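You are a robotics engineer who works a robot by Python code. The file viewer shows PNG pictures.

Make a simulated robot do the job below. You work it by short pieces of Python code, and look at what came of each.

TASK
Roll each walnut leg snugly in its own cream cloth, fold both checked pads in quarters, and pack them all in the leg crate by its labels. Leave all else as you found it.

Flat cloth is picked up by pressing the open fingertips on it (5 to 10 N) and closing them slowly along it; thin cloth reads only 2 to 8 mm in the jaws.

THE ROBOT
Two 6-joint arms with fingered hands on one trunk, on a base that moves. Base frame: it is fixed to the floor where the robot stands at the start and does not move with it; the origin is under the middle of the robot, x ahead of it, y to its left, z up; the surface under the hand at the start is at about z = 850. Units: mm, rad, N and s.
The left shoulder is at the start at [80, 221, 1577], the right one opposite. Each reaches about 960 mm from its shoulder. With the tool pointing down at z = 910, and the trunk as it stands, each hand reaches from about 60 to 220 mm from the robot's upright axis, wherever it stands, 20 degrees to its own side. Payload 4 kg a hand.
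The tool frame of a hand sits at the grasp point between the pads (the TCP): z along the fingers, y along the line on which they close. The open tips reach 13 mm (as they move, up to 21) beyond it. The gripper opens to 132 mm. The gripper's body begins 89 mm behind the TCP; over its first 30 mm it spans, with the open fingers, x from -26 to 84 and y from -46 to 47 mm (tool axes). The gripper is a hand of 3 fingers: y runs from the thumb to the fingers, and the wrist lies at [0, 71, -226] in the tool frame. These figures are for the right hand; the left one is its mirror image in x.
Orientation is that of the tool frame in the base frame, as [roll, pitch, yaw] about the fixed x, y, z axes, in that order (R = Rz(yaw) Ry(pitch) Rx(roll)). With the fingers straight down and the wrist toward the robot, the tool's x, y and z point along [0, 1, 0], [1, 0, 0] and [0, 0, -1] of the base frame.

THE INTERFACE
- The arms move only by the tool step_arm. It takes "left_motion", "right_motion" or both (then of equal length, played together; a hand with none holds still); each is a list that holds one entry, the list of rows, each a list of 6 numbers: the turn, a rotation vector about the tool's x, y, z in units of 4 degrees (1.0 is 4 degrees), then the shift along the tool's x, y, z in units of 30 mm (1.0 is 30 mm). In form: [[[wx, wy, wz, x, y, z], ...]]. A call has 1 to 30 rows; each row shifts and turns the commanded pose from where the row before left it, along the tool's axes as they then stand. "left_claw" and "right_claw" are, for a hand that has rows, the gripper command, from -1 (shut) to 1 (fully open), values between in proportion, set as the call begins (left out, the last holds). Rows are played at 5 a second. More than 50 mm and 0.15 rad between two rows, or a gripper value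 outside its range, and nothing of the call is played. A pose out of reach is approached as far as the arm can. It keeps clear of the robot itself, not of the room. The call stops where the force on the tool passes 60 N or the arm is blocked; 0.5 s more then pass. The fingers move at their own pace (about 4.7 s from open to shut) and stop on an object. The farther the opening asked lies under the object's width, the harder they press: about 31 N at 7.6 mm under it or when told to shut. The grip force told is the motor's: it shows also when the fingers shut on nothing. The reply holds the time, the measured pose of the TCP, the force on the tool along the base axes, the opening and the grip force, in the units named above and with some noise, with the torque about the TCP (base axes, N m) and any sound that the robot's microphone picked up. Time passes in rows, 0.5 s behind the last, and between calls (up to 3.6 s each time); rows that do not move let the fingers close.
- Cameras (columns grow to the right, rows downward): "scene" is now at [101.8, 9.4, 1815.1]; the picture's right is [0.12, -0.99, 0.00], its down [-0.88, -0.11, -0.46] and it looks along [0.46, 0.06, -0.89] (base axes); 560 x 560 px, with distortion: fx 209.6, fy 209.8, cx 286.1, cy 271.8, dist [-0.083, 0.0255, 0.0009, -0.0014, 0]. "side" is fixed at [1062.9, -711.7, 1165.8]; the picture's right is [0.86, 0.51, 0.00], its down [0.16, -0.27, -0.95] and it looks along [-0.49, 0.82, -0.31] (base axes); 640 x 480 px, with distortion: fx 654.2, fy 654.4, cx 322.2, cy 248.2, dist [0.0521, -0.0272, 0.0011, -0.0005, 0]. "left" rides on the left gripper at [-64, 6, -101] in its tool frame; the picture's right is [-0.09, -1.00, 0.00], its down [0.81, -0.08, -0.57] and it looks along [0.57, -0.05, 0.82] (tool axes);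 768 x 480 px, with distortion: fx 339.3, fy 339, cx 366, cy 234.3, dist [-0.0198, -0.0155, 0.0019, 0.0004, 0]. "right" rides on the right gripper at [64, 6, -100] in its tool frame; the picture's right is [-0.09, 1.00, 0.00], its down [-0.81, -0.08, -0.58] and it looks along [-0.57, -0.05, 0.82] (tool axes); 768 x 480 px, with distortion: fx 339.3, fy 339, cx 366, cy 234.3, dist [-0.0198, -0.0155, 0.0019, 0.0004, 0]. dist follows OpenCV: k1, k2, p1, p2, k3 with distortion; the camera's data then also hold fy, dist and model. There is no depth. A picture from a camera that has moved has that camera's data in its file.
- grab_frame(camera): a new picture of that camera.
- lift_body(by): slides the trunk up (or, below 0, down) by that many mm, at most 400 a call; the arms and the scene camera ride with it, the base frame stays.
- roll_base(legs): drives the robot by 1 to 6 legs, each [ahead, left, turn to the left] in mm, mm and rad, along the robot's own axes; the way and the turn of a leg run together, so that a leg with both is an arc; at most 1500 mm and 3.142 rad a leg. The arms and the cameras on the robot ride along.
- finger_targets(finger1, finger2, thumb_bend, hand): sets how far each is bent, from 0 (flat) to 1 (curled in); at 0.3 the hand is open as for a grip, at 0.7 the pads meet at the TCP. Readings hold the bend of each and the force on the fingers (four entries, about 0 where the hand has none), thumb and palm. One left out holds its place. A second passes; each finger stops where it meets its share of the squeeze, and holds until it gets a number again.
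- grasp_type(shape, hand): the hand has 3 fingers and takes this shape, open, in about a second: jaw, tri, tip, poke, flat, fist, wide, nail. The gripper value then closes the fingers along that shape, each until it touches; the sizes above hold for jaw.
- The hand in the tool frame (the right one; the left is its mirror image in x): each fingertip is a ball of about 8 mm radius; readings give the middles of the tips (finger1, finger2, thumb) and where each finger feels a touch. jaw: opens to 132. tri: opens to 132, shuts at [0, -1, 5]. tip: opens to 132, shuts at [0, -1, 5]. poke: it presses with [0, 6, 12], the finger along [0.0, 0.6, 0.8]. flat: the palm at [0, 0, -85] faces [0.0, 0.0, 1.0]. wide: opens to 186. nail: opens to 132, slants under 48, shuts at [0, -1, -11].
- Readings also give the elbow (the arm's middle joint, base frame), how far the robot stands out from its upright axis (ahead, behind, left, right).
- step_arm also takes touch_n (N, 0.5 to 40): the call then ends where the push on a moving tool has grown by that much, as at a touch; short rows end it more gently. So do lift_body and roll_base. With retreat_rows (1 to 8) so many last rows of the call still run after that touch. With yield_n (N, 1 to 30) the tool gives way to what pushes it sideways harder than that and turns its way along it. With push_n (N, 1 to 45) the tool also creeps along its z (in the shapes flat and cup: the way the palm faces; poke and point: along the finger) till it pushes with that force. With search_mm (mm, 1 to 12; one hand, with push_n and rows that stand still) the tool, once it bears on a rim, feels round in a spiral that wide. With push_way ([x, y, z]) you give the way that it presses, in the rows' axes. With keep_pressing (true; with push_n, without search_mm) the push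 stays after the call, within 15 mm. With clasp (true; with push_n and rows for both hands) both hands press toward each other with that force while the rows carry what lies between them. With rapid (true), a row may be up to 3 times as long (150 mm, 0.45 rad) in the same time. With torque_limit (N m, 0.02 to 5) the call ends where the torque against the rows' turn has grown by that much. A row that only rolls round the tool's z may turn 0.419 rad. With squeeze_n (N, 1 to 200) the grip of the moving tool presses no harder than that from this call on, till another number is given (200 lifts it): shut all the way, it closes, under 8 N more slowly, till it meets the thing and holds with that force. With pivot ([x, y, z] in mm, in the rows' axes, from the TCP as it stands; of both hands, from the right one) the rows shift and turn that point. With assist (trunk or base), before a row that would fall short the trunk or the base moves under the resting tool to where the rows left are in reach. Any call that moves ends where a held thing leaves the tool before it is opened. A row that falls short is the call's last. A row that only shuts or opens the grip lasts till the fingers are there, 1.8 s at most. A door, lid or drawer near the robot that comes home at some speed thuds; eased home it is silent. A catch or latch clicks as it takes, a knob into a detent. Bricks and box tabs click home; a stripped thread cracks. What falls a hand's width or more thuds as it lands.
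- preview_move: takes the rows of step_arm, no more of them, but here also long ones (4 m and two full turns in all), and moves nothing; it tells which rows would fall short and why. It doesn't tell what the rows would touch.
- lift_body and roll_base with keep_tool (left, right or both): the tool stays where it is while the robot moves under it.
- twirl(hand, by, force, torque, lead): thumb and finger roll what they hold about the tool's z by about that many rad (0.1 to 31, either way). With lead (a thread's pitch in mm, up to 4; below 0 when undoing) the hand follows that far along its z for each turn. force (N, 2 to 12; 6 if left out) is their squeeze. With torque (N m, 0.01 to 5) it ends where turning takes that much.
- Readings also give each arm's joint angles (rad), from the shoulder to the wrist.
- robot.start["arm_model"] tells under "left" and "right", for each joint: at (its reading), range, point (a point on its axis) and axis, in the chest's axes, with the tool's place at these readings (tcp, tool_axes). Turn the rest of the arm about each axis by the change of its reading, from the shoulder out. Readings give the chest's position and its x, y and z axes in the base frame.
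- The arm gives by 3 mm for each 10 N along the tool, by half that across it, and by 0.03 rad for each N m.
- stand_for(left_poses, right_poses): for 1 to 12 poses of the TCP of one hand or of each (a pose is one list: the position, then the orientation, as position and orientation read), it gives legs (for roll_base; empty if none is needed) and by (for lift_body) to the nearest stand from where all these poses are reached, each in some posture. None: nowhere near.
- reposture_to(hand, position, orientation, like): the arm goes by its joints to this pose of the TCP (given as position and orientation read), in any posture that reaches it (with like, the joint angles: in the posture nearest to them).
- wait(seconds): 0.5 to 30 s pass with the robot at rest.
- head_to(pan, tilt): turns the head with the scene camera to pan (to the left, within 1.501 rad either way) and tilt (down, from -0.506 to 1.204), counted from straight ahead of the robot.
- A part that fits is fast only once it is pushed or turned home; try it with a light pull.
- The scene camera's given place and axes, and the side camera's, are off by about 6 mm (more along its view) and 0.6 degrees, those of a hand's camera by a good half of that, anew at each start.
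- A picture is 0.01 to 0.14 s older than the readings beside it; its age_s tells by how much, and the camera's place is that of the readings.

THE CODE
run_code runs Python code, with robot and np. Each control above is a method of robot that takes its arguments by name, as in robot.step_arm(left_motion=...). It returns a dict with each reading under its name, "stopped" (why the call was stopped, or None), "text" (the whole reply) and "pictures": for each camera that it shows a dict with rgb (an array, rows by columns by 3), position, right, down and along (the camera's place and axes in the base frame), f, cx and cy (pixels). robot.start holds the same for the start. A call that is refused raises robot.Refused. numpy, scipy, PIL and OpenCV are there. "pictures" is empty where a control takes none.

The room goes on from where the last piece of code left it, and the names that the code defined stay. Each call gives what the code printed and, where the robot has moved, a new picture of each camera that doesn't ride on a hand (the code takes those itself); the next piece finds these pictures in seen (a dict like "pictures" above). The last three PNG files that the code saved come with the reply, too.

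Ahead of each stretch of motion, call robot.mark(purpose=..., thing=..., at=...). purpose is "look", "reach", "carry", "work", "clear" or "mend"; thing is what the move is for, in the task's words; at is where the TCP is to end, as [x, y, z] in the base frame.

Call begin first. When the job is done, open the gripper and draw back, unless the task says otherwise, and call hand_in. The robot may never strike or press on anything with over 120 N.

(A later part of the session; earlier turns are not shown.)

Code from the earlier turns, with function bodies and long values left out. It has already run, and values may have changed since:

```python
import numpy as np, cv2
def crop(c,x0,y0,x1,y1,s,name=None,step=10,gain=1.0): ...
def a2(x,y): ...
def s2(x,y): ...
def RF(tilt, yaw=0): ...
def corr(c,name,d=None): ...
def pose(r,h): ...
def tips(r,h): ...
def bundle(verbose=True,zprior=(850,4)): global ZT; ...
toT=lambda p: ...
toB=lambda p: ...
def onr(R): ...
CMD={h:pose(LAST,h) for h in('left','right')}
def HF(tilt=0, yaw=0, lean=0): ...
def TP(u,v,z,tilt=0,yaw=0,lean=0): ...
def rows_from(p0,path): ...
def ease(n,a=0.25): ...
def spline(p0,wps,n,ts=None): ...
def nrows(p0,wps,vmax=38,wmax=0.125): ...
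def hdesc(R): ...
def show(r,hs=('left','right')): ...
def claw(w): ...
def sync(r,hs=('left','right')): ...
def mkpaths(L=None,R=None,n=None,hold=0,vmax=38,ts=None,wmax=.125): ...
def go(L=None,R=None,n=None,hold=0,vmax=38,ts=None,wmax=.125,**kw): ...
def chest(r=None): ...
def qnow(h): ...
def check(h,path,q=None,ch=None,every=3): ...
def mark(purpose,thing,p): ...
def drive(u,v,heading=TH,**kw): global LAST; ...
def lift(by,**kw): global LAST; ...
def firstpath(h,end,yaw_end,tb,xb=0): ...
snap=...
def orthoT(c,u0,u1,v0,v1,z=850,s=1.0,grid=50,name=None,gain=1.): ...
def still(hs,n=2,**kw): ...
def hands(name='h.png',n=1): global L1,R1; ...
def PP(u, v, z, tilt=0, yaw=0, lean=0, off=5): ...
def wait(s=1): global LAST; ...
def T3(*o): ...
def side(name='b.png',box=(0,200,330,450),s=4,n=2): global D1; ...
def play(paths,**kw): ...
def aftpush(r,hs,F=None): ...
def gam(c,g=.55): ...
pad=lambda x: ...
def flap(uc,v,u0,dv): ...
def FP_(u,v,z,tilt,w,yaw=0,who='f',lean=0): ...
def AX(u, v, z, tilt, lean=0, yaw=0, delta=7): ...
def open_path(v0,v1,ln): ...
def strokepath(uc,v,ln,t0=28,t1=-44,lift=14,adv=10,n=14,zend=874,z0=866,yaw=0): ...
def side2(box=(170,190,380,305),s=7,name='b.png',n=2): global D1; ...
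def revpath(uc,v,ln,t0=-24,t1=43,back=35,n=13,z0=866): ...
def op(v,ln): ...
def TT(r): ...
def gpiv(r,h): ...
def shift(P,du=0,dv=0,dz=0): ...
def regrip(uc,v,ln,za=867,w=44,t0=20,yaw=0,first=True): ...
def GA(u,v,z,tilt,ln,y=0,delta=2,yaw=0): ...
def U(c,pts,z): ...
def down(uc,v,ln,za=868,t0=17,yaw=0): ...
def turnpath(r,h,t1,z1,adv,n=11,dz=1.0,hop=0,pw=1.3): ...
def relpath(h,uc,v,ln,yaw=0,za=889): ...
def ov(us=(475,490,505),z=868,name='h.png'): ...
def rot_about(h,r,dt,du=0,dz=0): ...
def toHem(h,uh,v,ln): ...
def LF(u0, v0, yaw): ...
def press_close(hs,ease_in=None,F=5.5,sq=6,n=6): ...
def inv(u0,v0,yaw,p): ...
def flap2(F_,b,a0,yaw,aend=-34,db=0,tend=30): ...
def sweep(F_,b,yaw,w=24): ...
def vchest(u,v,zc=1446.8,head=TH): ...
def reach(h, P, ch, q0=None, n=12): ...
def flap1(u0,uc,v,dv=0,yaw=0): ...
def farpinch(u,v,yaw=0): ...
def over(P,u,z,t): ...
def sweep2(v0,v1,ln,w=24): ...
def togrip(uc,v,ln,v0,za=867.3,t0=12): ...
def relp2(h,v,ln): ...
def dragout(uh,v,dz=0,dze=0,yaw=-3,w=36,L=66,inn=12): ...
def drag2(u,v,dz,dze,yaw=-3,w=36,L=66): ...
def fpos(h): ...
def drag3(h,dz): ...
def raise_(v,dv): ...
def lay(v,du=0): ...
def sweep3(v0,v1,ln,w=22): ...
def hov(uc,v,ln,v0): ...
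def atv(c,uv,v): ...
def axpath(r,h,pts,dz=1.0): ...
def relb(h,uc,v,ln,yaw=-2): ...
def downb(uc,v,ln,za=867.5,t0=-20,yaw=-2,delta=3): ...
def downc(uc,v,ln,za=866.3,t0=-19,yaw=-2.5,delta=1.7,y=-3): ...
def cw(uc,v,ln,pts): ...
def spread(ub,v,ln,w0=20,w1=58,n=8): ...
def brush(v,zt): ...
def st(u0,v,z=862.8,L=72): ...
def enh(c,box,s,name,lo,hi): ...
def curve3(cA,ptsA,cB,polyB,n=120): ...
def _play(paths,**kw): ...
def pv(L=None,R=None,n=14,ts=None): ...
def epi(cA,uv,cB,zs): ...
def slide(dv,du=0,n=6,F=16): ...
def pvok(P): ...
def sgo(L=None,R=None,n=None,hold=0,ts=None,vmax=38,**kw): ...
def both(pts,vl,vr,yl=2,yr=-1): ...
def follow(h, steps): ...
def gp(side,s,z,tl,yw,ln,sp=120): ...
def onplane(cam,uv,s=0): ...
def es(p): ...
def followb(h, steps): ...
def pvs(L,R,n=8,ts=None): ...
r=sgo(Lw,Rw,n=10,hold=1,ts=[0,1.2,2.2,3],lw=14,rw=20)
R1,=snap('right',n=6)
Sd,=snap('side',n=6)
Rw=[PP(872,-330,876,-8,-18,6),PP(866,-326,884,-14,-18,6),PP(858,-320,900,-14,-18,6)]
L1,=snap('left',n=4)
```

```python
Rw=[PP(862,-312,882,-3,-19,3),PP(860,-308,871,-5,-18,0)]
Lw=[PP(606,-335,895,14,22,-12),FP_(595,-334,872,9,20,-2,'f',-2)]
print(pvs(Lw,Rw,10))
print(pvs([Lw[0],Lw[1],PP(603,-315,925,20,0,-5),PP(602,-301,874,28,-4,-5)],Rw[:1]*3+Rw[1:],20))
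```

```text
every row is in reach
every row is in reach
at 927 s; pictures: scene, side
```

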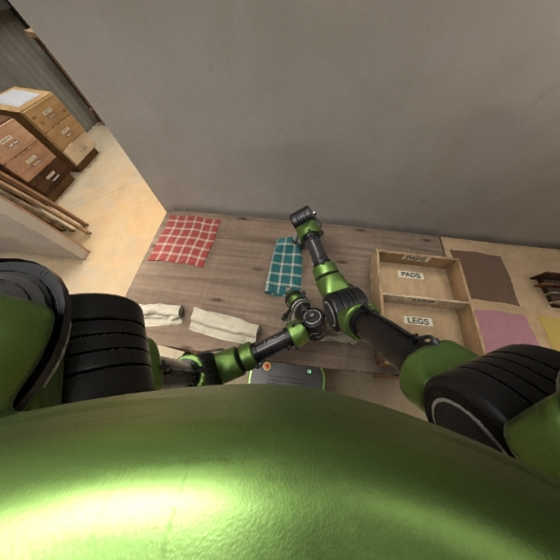

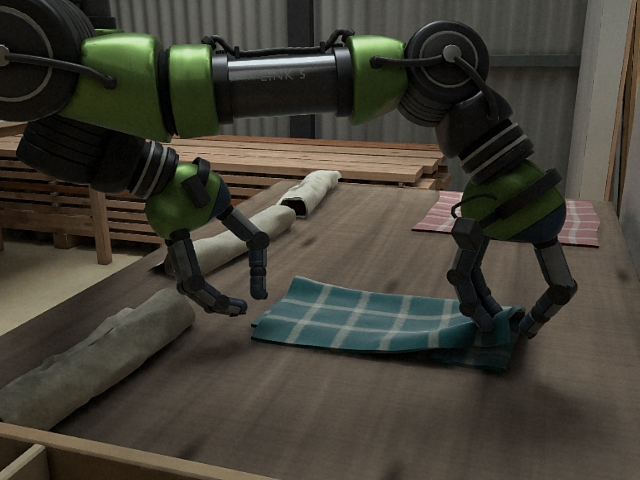

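```python
mark('mend','teal checked pad',Lw[-1])
r=sgo(Lw,Rw,n=10,hold=1,lw=20)
hands('h.png',3)
Sd,=snap('side',n=2)
crop(Sd,200,200,560,420,3,'d.png',step=50,gain=1.6)
```

```text
t 929.7 stopped None
  left [ 612.3 -333.1  881. ] tilt,yaw,lean [ 8.9 -2.  -2.3] err [0.2 1.3 1.7] F [-0.2  0.3 -0.5] w 20.8 g 0.0 ff [0.0, 0.1, 0.1, 0.0, 0.0, 0.1]
  right [ 860.7 -307.6  875.8] tilt,yaw,lean [ -5.  -18.1  -0.1] err [ 0.3  0.6 -0.2] F [ 0.7 -0.8  1.1] w 21.8 g 0.0 ff [0.1, 0.0, 0.0, 0.1, 0.1, 0.1]
   ["left joints allow a turn about the tool's z of: [0.349, -0.524]", "right joints allow a turn about the tool's z of: [0.524, -0.524]"]
at 930 s; pictures: scene, side, h.png, d.png
```

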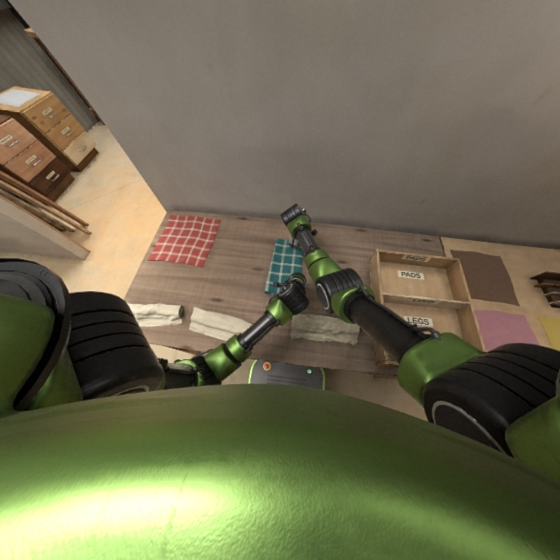

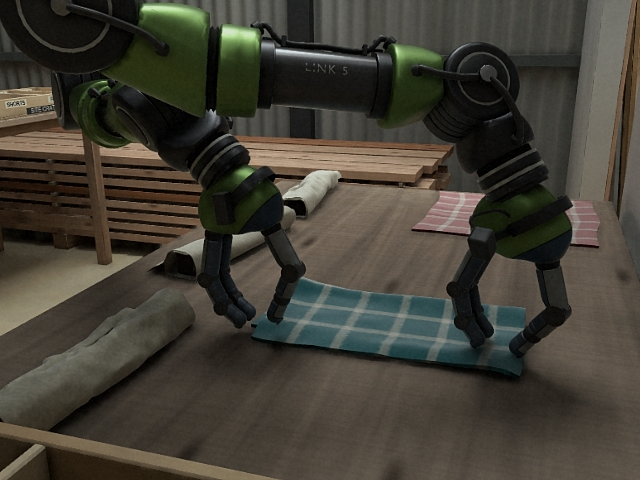

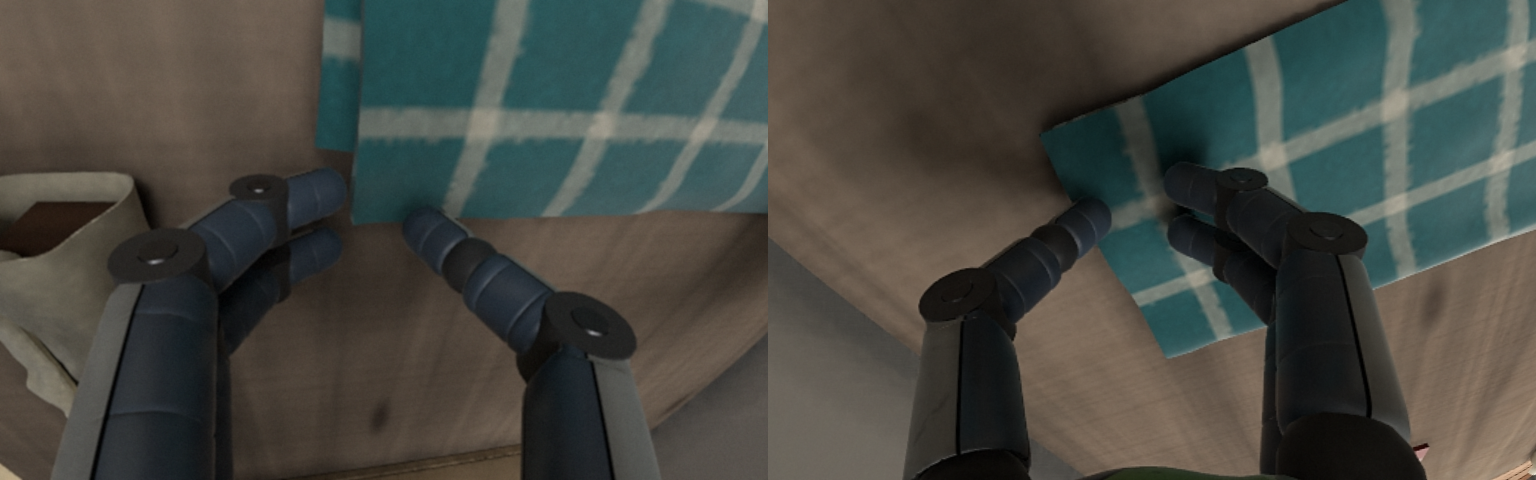

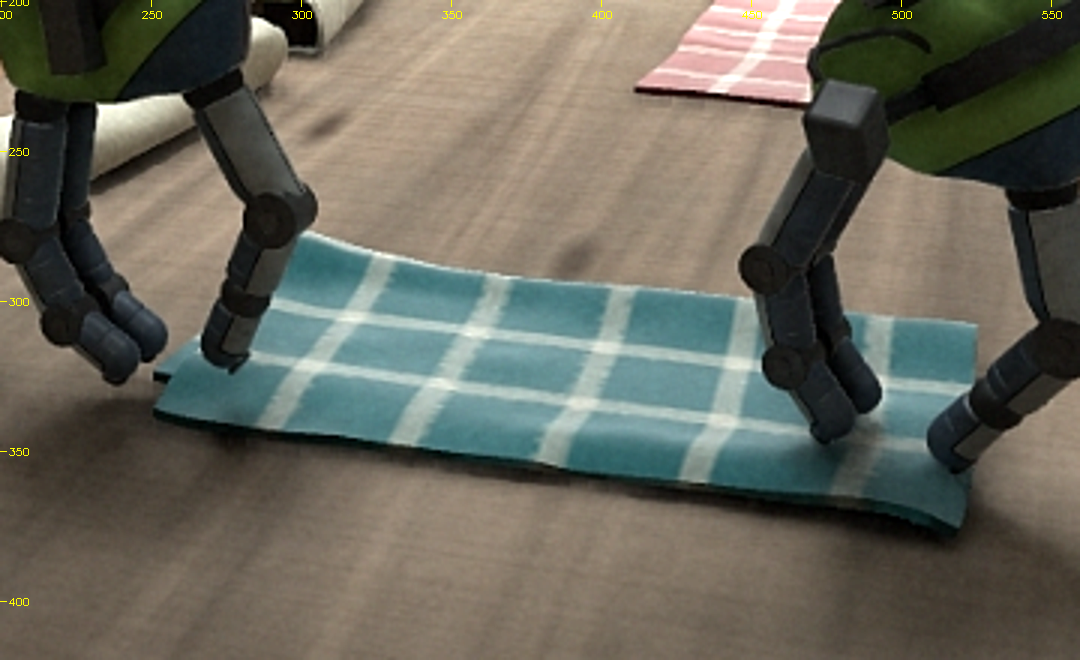

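```python
print('A',U(R1,[(1040-768,133)],857),'spine R',U(R1,[(1167-768,357)],864))
Lw=FP_(597,-334,860.5,9,20,-2,'f',-2); Rw=PP(872,-285,905,5,-8,0)
mark('mend','teal checked pad',Lw)
r=sgo(Lw,Rw,n=5)
r=still(['left'],3,push_n=4); aftpush(r,['left'],4)
p0=CMD['left']; zf=toT(p0[0]+p0[1]@np.array([0,18,4.5]))
print(zf)
path=[FP_(zf[0],zf[1],zf[2],9+7*min(1,(i+1)/5),20*(1-min(1,(i+1)/5))+2,-2,'f',-2) for i in range(7)]
r=play({'left':path},push_n=4,squeeze_n=8,lw=0); aftpush(r,['left'],4); TT(r)
hands('h.png',3)
Sd,=snap('side',n=2)
crop(Sd,200,240,360,380,6,'d.png',step=50,gain=1.6)
```

```text
A [[881.5, -347.1, 857.0]] spine R [[884.4, -205.2, 864.0]]
t 931.2 stopped None
  left [ 613.9 -332.6  869.2] tilt,yaw,lean [ 8.9 -2.  -2.3] err [-0.1  1.7  1.4] F [-0.4 -0.  -0.2] w 20.8 g 0.2 ff [0.0, 0.0, 0.0, 0.0, 0.1, 0.1]
  right [ 872.  -285.1  910.2] tilt,yaw,lean [ 5.1 -8.2  0. ] err [ 0.5 -0.2  0.2] F [ 0.5 -0.9  0.7] w 21.8 g 0.0 ff [0.0, 0.0, 0.0, 0.0, 0.1, 0.0]
   ["left joints allow a turn about the tool's z of: [0.349, -0.175]", "right joints allow a turn about the tool's z of: [1.047, -0.349]"]
t 932.4 stopped None
  left [ 614.1 -332.9  866.7] tilt,yaw,lean [ 8.9 -2.  -2.3] err [ 0.   1.5 -1.1] F [-1.1 -0.9  3.8] w 21.1 g 0.1 ff [3.6, 0.1, 0.0, 0.0, 0.0, 0.1]
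   ['left_mean force: [-0.48, -0.58, 1.53]', 'left_touch: [[-15.8, 16.0, 13.8], -, -]', 'right_mean force: [0.7, -0.63, 0.77]', "left joints allow a turn about the tool's z of: [0.349, -0.349]"]
[ 597.2  -332.56  858.26]
t 934.3 stopped None
  left [ 606.3 -333.1  865.1] tilt,yaw,lean [16.  -2.  -2.5] err [ 1.7 -0.6  0. ] F [0.8 0.  3.1] w 0.0 g 7.6 ff [0.0, 0.0, 0.0, 0.0, 0.1, 0.0]
   ['left_mean force: [0.04, 0.3, 4.01]', 'right_mean force: [0.72, -0.62, 0.72]', "left joints allow a turn about the tool's z of: [0.524, -0.873]"]
   tips left [[604.4, -322.1, 858.9], [606.4, -345.1, 860.7], [612.7, -333.0, 862.0]] gap 7.7
   tips right [[853.5, -293.4, 904.1], [855.5, -269.7, 904.0], [891.5, -287.1, 907.6]] gap 37.6
at 934 s; pictures: scene, side, h.png, d.png
```

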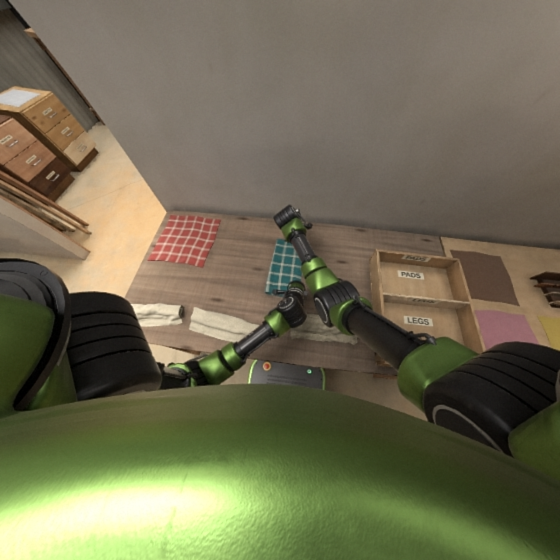

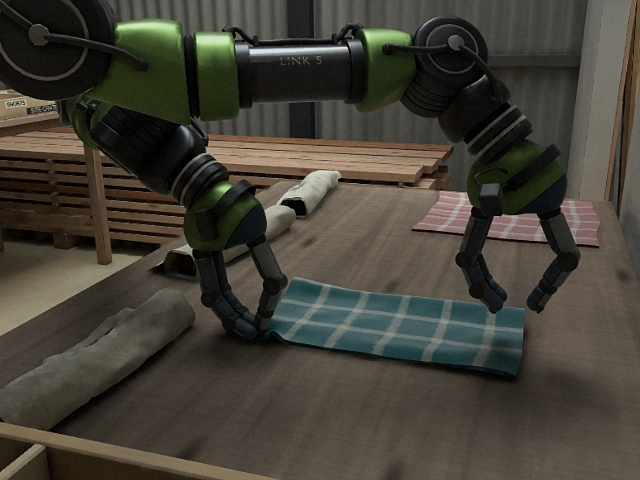

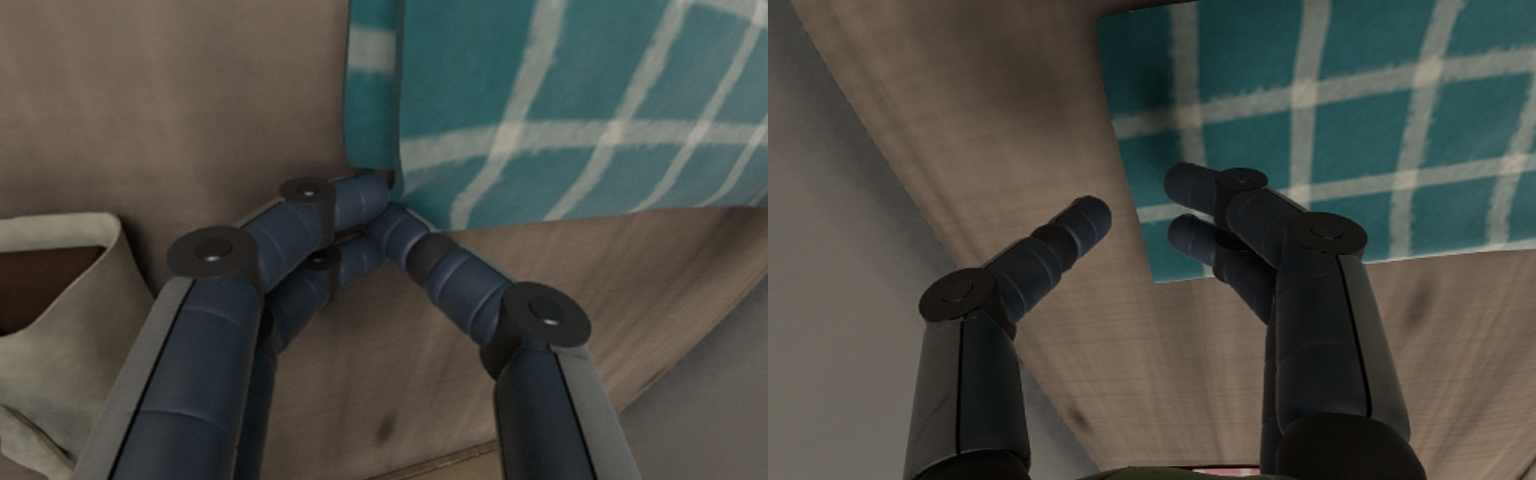

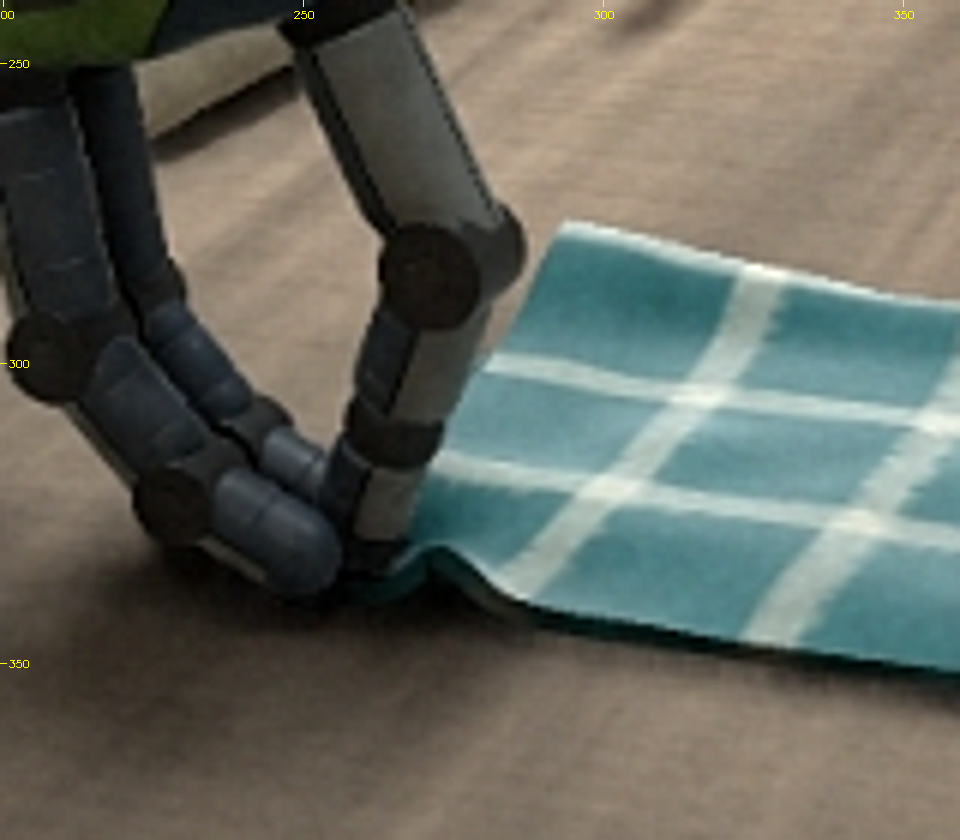

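```python
Lw=[FP_(603,-333,866,8,20,-2,'f',-1),FP_(613,-333,868,0,30,-2,'f',0),FP_(613,-333,863,0,30,-2,'f',0)]
mark('mend','teal checked pad',Lw[-1])
r=sgo(Lw,None,n=8,hold=1,lw=30)
hands('h.png',2)
print(U(L1,[(350,215)],855)); TT(r)
```

```text
PREVIEW: ['left hand would fall short: row 5, 6 (row 5: the arm would meet the other arm; short by 4.0 mm and 0.035 rad; the last pose is in reach with the trunk moved by 50.0 mm; with assist the robot looks for a place from which the rows are in reach)']
Traceback (most recent call last):
  File "code408", line 3, in <module>
    r=sgo(Lw,None,n=8,hold=1,lw=30)
  File "code287", line 9, in sgo
    if not pvok(P): raise RuntimeError('not in reach')
                    ^^^^^^^^^^^^^^^^^^^^^^^^^^^^^^^^^^
RuntimeError: not in reach
at 934 s; pictures: scene, side
```

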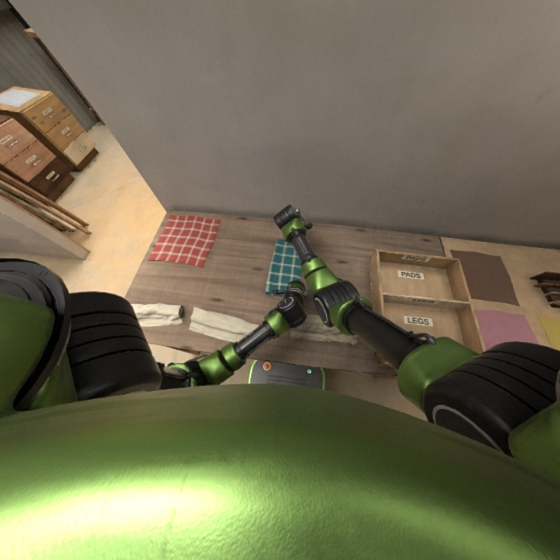

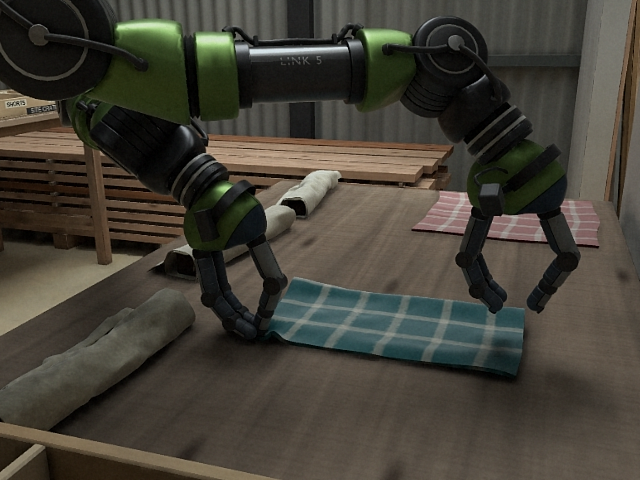

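```python
Rw=[PP(866,-320,925,5,-6,0),PP(860,-350,935,5,-5,0),PP(860,-355,936,5,-5,0)]
r=sgo(Lw,Rw,n=8,hold=1,ts=[0,1,2,2.6],lw=30)
hands('h.png',2)
TT(r)
```

```text
t 936.3 stopped None
  left [ 634.5 -333.6  867.6] tilt,yaw,lean [ 0.1 -2.1 -0.2] err [-1.4  0.2  0.1] F [-0.5 -0.4  2. ] w 29.4 g 0.0 ff [0.1, 0.1, 0.0, 0.1, 0.0, 0.0]
  right [ 860.2 -354.7  941.4] tilt,yaw,lean [ 5.  -4.9  0.1] err [0.6 0.3 0.4] F [ 0.5 -0.4  0.2] w 21.8 g 0.0 ff [0.0, 0.0, 0.0, 0.0, 0.0, 0.1]
   ["left joints allow a turn about the tool's z of: [0.349, -0.175]", "right joints allow a turn about the tool's z of: [0.524, -0.175]"]
   tips left [[612.2, -321.0, 861.6], [611.4, -345.1, 861.9], [658.1, -334.5, 863.2]] gap 46.4
   tips right [[842.0, -364.7, 935.2], [842.6, -341.0, 935.3], [879.6, -356.3, 938.8]] gap 37.6
at 936 s; pictures: scene, side, h.png
```

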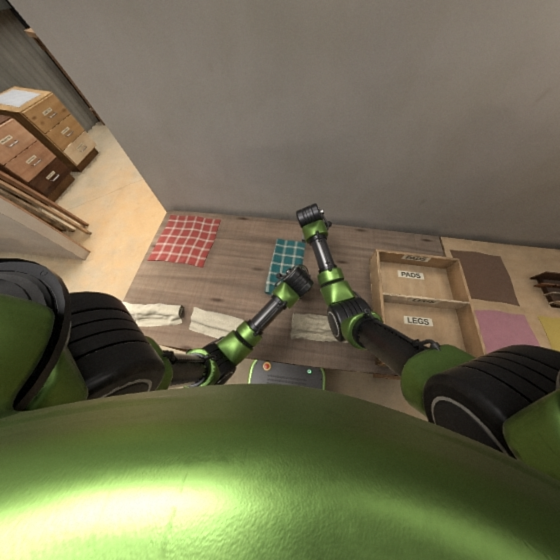

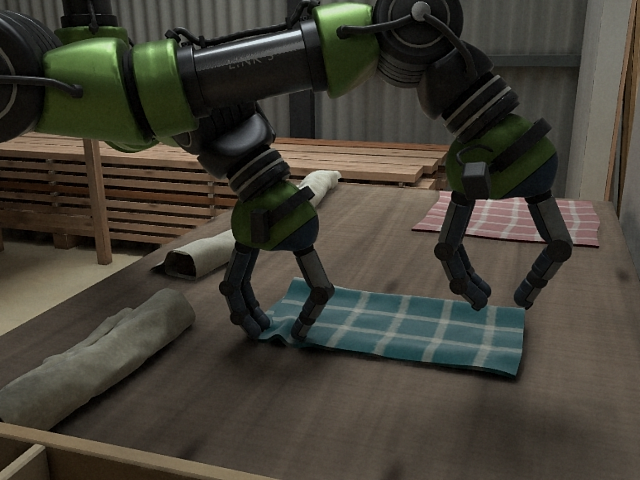

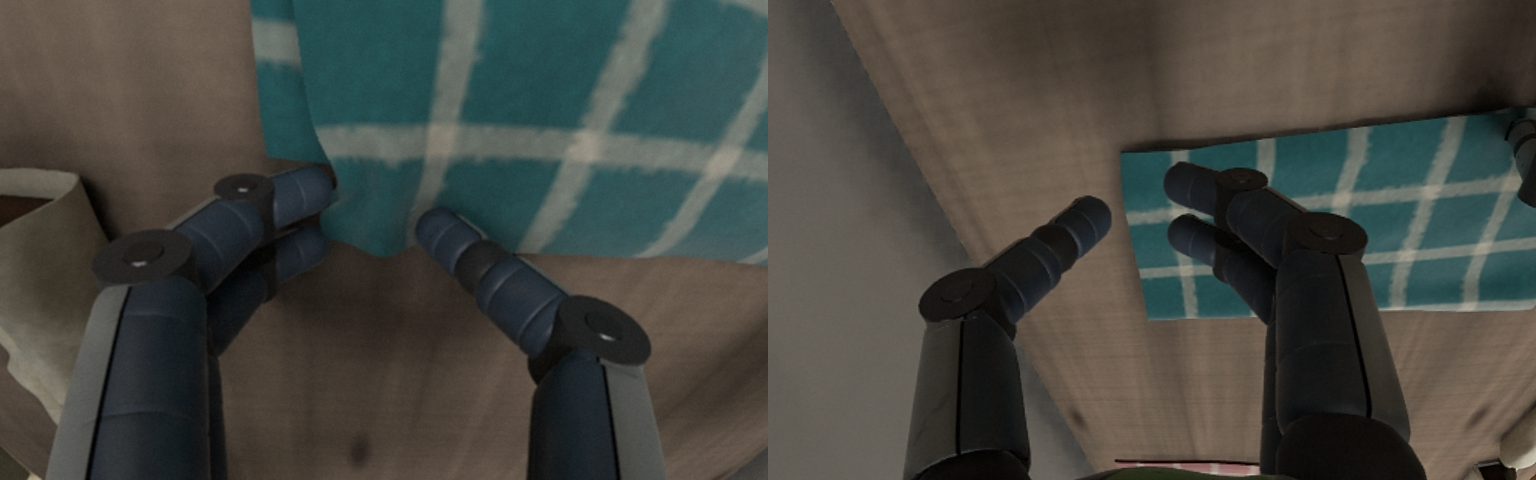

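```python
mark('mend','teal checked pad',CMD['left'])
r=press_close(['left'],{'left':(-5,0)},F=4.5,sq=8)
hands('h.png',2)
Sd,=snap('side',n=2)
crop(Sd,200,240,360,380,6,'d.png',step=50,gain=1.6)
```

```text
t 937.2 stopped None
  left [ 634.7 -333.6  866.9] tilt,yaw,lean [ 0.3 -2.1 -0.2] err [-1.3  0.2 -0.6] F [-0.2 -0.4  3.4] w 29.6 g 0.1 ff [0.1, 0.0, 0.1, 0.0, 0.0, 0.1]
   ['left_mean force: [0.06, -0.42, 3.25]', 'right_mean force: [0.59, -0.34, 0.38]', "left joints allow a turn about the tool's z of: [0.349, -0.175]"]
t 940.2 stopped None
  left [ 631.2 -333.5  867.2] tilt,yaw,lean [ 0.1 -2.1 -0.3] err [1.4 0.1 1.6] F [ 2.  -0.3  4.7] w 0.0 g 8.1 ff [0.1, 0.0, 0.1, 0.0, 0.1, 0.1]
   ["left joints allow a turn about the tool's z of: [0.349, -0.175]"]
   tips left [[626.4, -321.4, 860.1], [627.2, -345.1, 862.3], [644.9, -333.9, 863.1]] gap 18.0
   tips right [[842.1, -364.7, 935.2], [842.7, -341.0, 935.3], [879.7, -356.3, 938.8]] gap 37.6
at 940 s; pictures: scene, side, h.png, d.png
```

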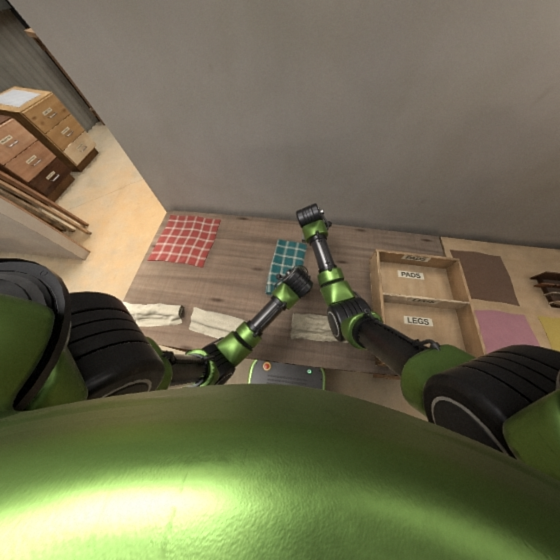

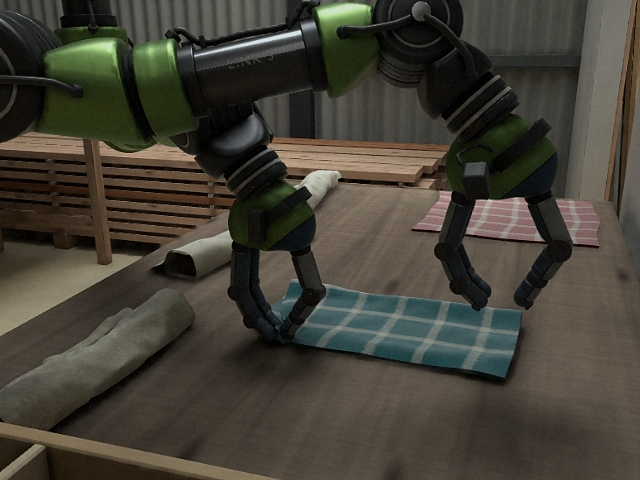

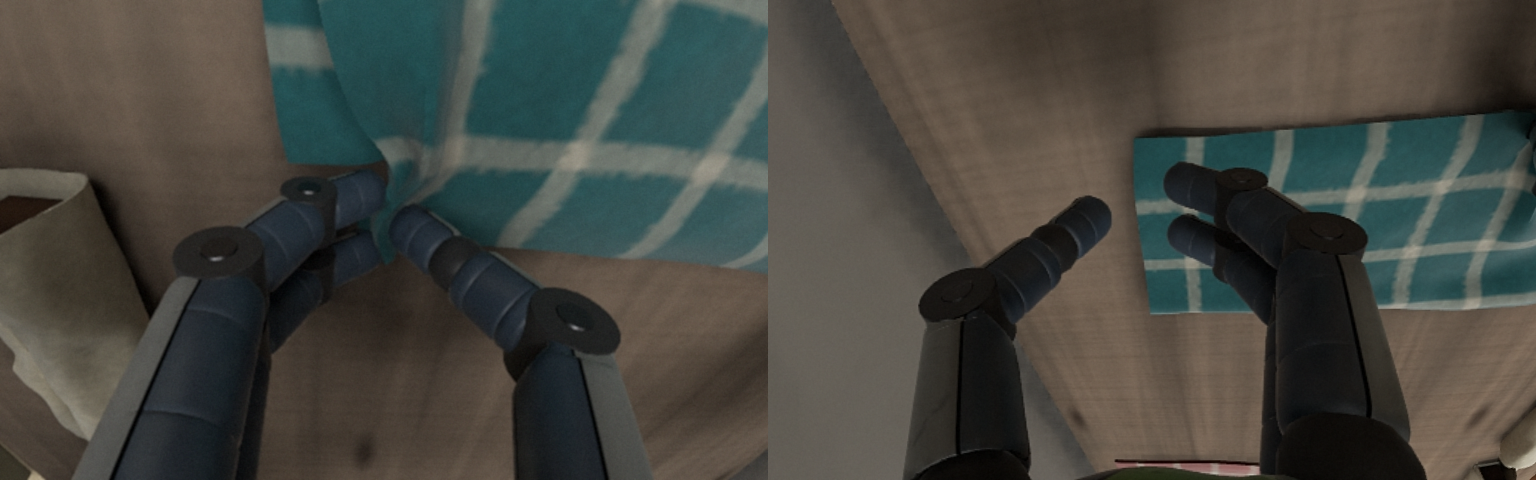

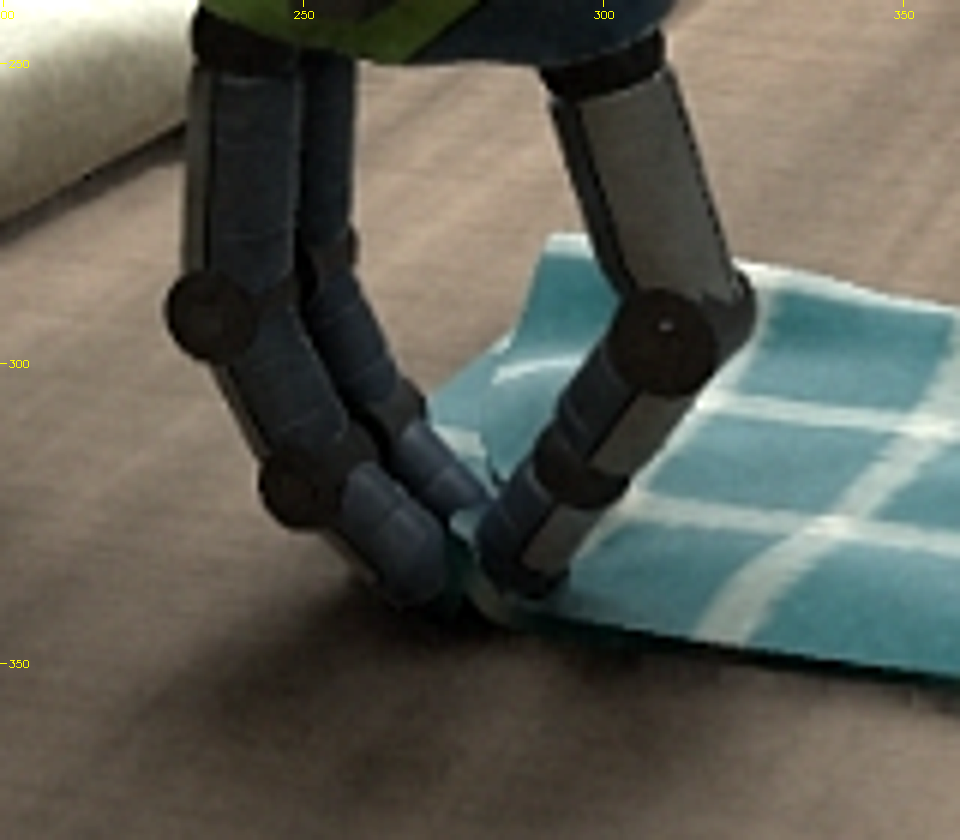

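```python
print('C',U(L1,[(285,163)],854),'A',U(R1,[(1134-768,137)],857))
p0=CMD['left']
Lw=[shift(p0,-1,4,30),shift(p0,-3,26,62),shift(p0,-5,42,45),shift(p0,-6,33,16)]
Rw=[shift(CMD['right'],0,-10,25),shift(CMD['right'],0,-20,50),shift(CMD['right'],0,-15,40),shift(CMD['right'],0,0,20)]
print(pvs(Lw,None,12))
mark('mend','teal checked pad',Lw[-1])
try: r=sgo(Lw,None,n=12,hold=1)
except RuntimeError: r=sgo(Lw,Rw,n=12,hold=1,ts=[0,1,2,3,4])
hands('h.png',2)
Sd,=snap('side',n=2)
crop(Sd,200,200,560,420,3,'d.png',step=50,gain=1.6)
```

```text
C [[600.8, -315.7, 854.0]] A [[868.9, -357.9, 857.0]]
every row is in reach
t 943.1 stopped None
  left [ 623.5 -300.1  881.2] tilt,yaw,lean [-0.2 -2.1 -0.3] err [-1.7  0.4 -0.7] F [0.4 0.2 0.2] w 0.0 g 7.5 ff [0.0, 0.1, 0.1, 0.0, 0.0, 0.1]
   ["left joints allow a turn about the tool's z of: [0.349, -0.698]"]
at 943 s; pictures: scene, side, h.png, d.png
```

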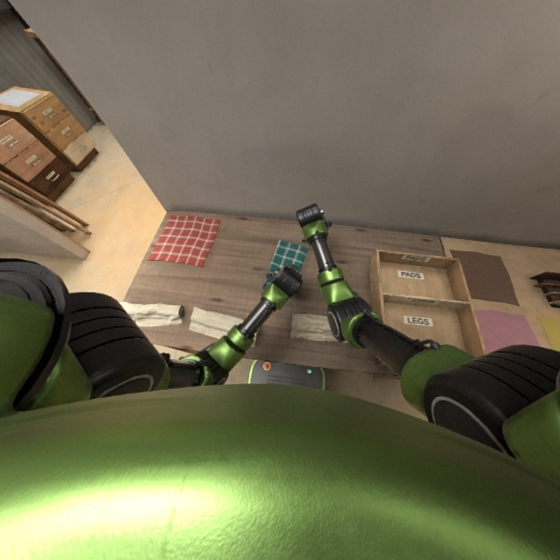

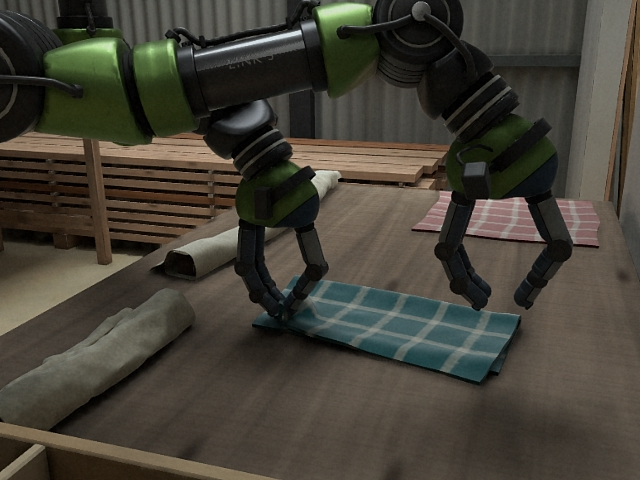

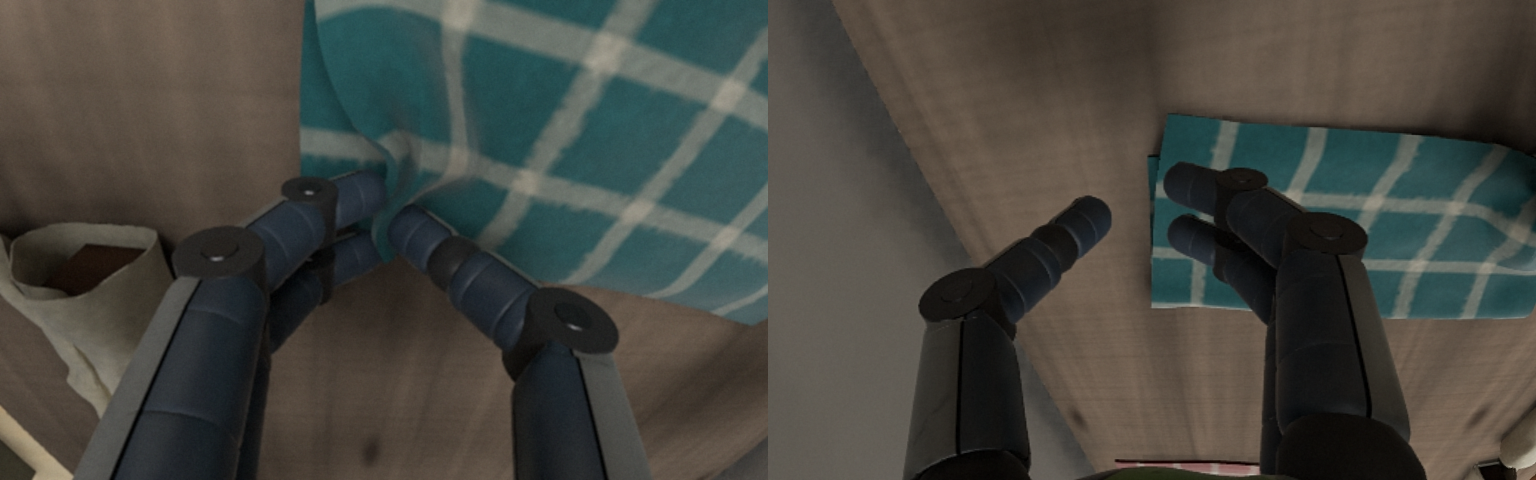

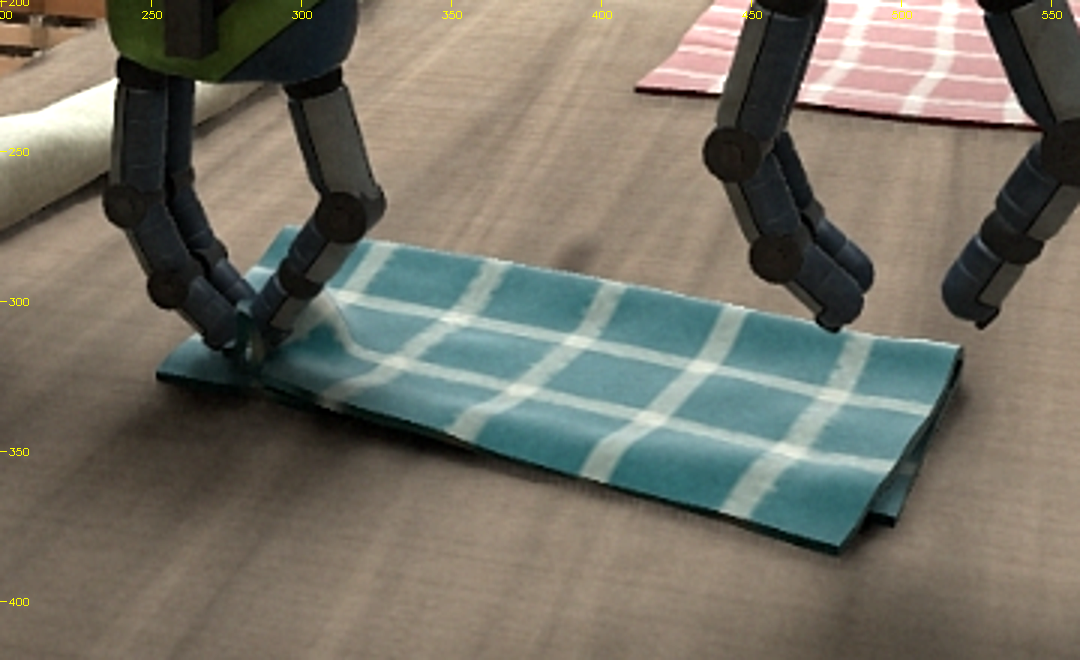

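```python
print('A',T3((Sd,(479,382)),(R1,(1167-768,116))),'B',T3((Sd,(497.5,373)),(R1,(1149-768,157))))
print('C',U(Sd,[(252,324)],853),'spine R',U(R1,[(1152-768,307)],862),'spineL',U(Sd,[(295,276)],868))
a=orthoT(R1,580,920,-420,-150,858,3,20,'a.png',1.4)
b=orthoT(L1,580,920,-420,-150,858,3,20,'b.png',1.4); TT(r)
```

```text
A (array([ 848.2, -365.5,  852.3]), array([0.7, 0.7])) B (array([ 862.8, -342.1,  851.8]), array([0.2, 0.2]))
C [[594.5, -311.4, 853.0]] spine R [[879.0, -220.2, 862.0]] spineL [[602.1, -192.2, 868.0]]
   tips left [[618.7, -288.0, 874.2], [619.5, -311.7, 876.3], [637.4, -300.9, 877.4]] gap 18.4
   tips right [[842.1, -364.6, 935.3], [842.7, -340.9, 935.4], [879.7, -356.2, 938.9]] gap 37.6
at 943 s; pictures: a.png, b.png
```

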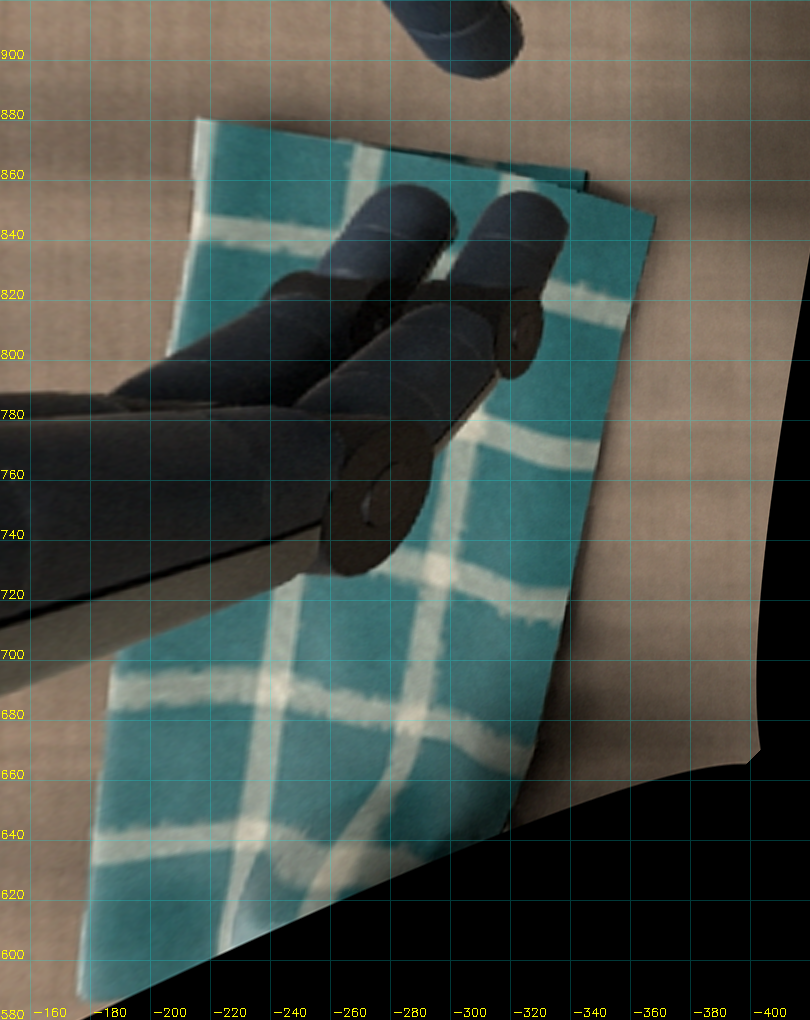

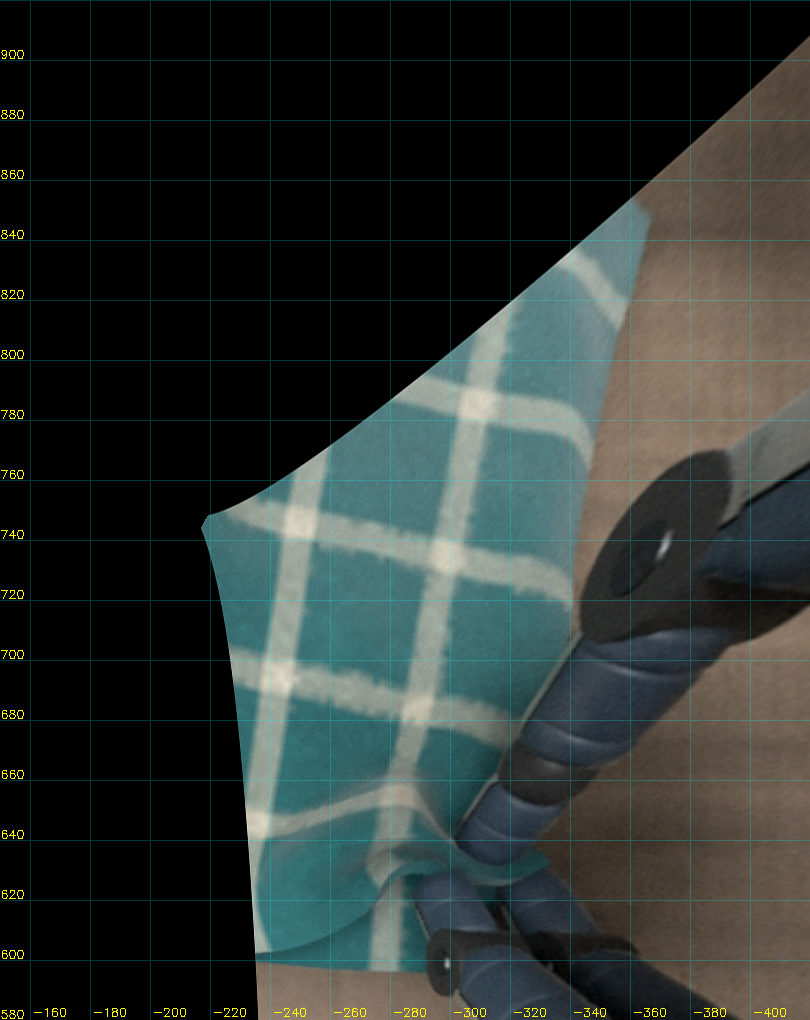

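```python
p0=CMD['left']
Lw=[shift(p0,19,-3,-2)]
mark('mend','teal checked pad',Lw[-1])
r=sgo(Lw,None,n=4,hold=1)
hands('h.png',2)
Sd,=snap('side',n=2)
crop(Sd,200,200,560,420,3,'d.png',step=50,gain=1.6)
a=orthoT(R1,580,920,-420,-150,858,3,20,'a.png',1.4)
```

```text
t 944.3 stopped None
  left [ 642.3 -303.3  879.4] tilt,yaw,lean [-0.3 -2.1 -0.3] err [-1.8  0.3 -0.5] F [-0.8 -0.7  0.4] w 0.0 g 7.9 ff [0.0, 0.0, 0.0, 0.0, 0.1, 0.0]
   ["left joints allow a turn about the tool's z of: [0.349, -0.524]"]
at 944 s; pictures: scene, side, h.png, d.png, a.png
```

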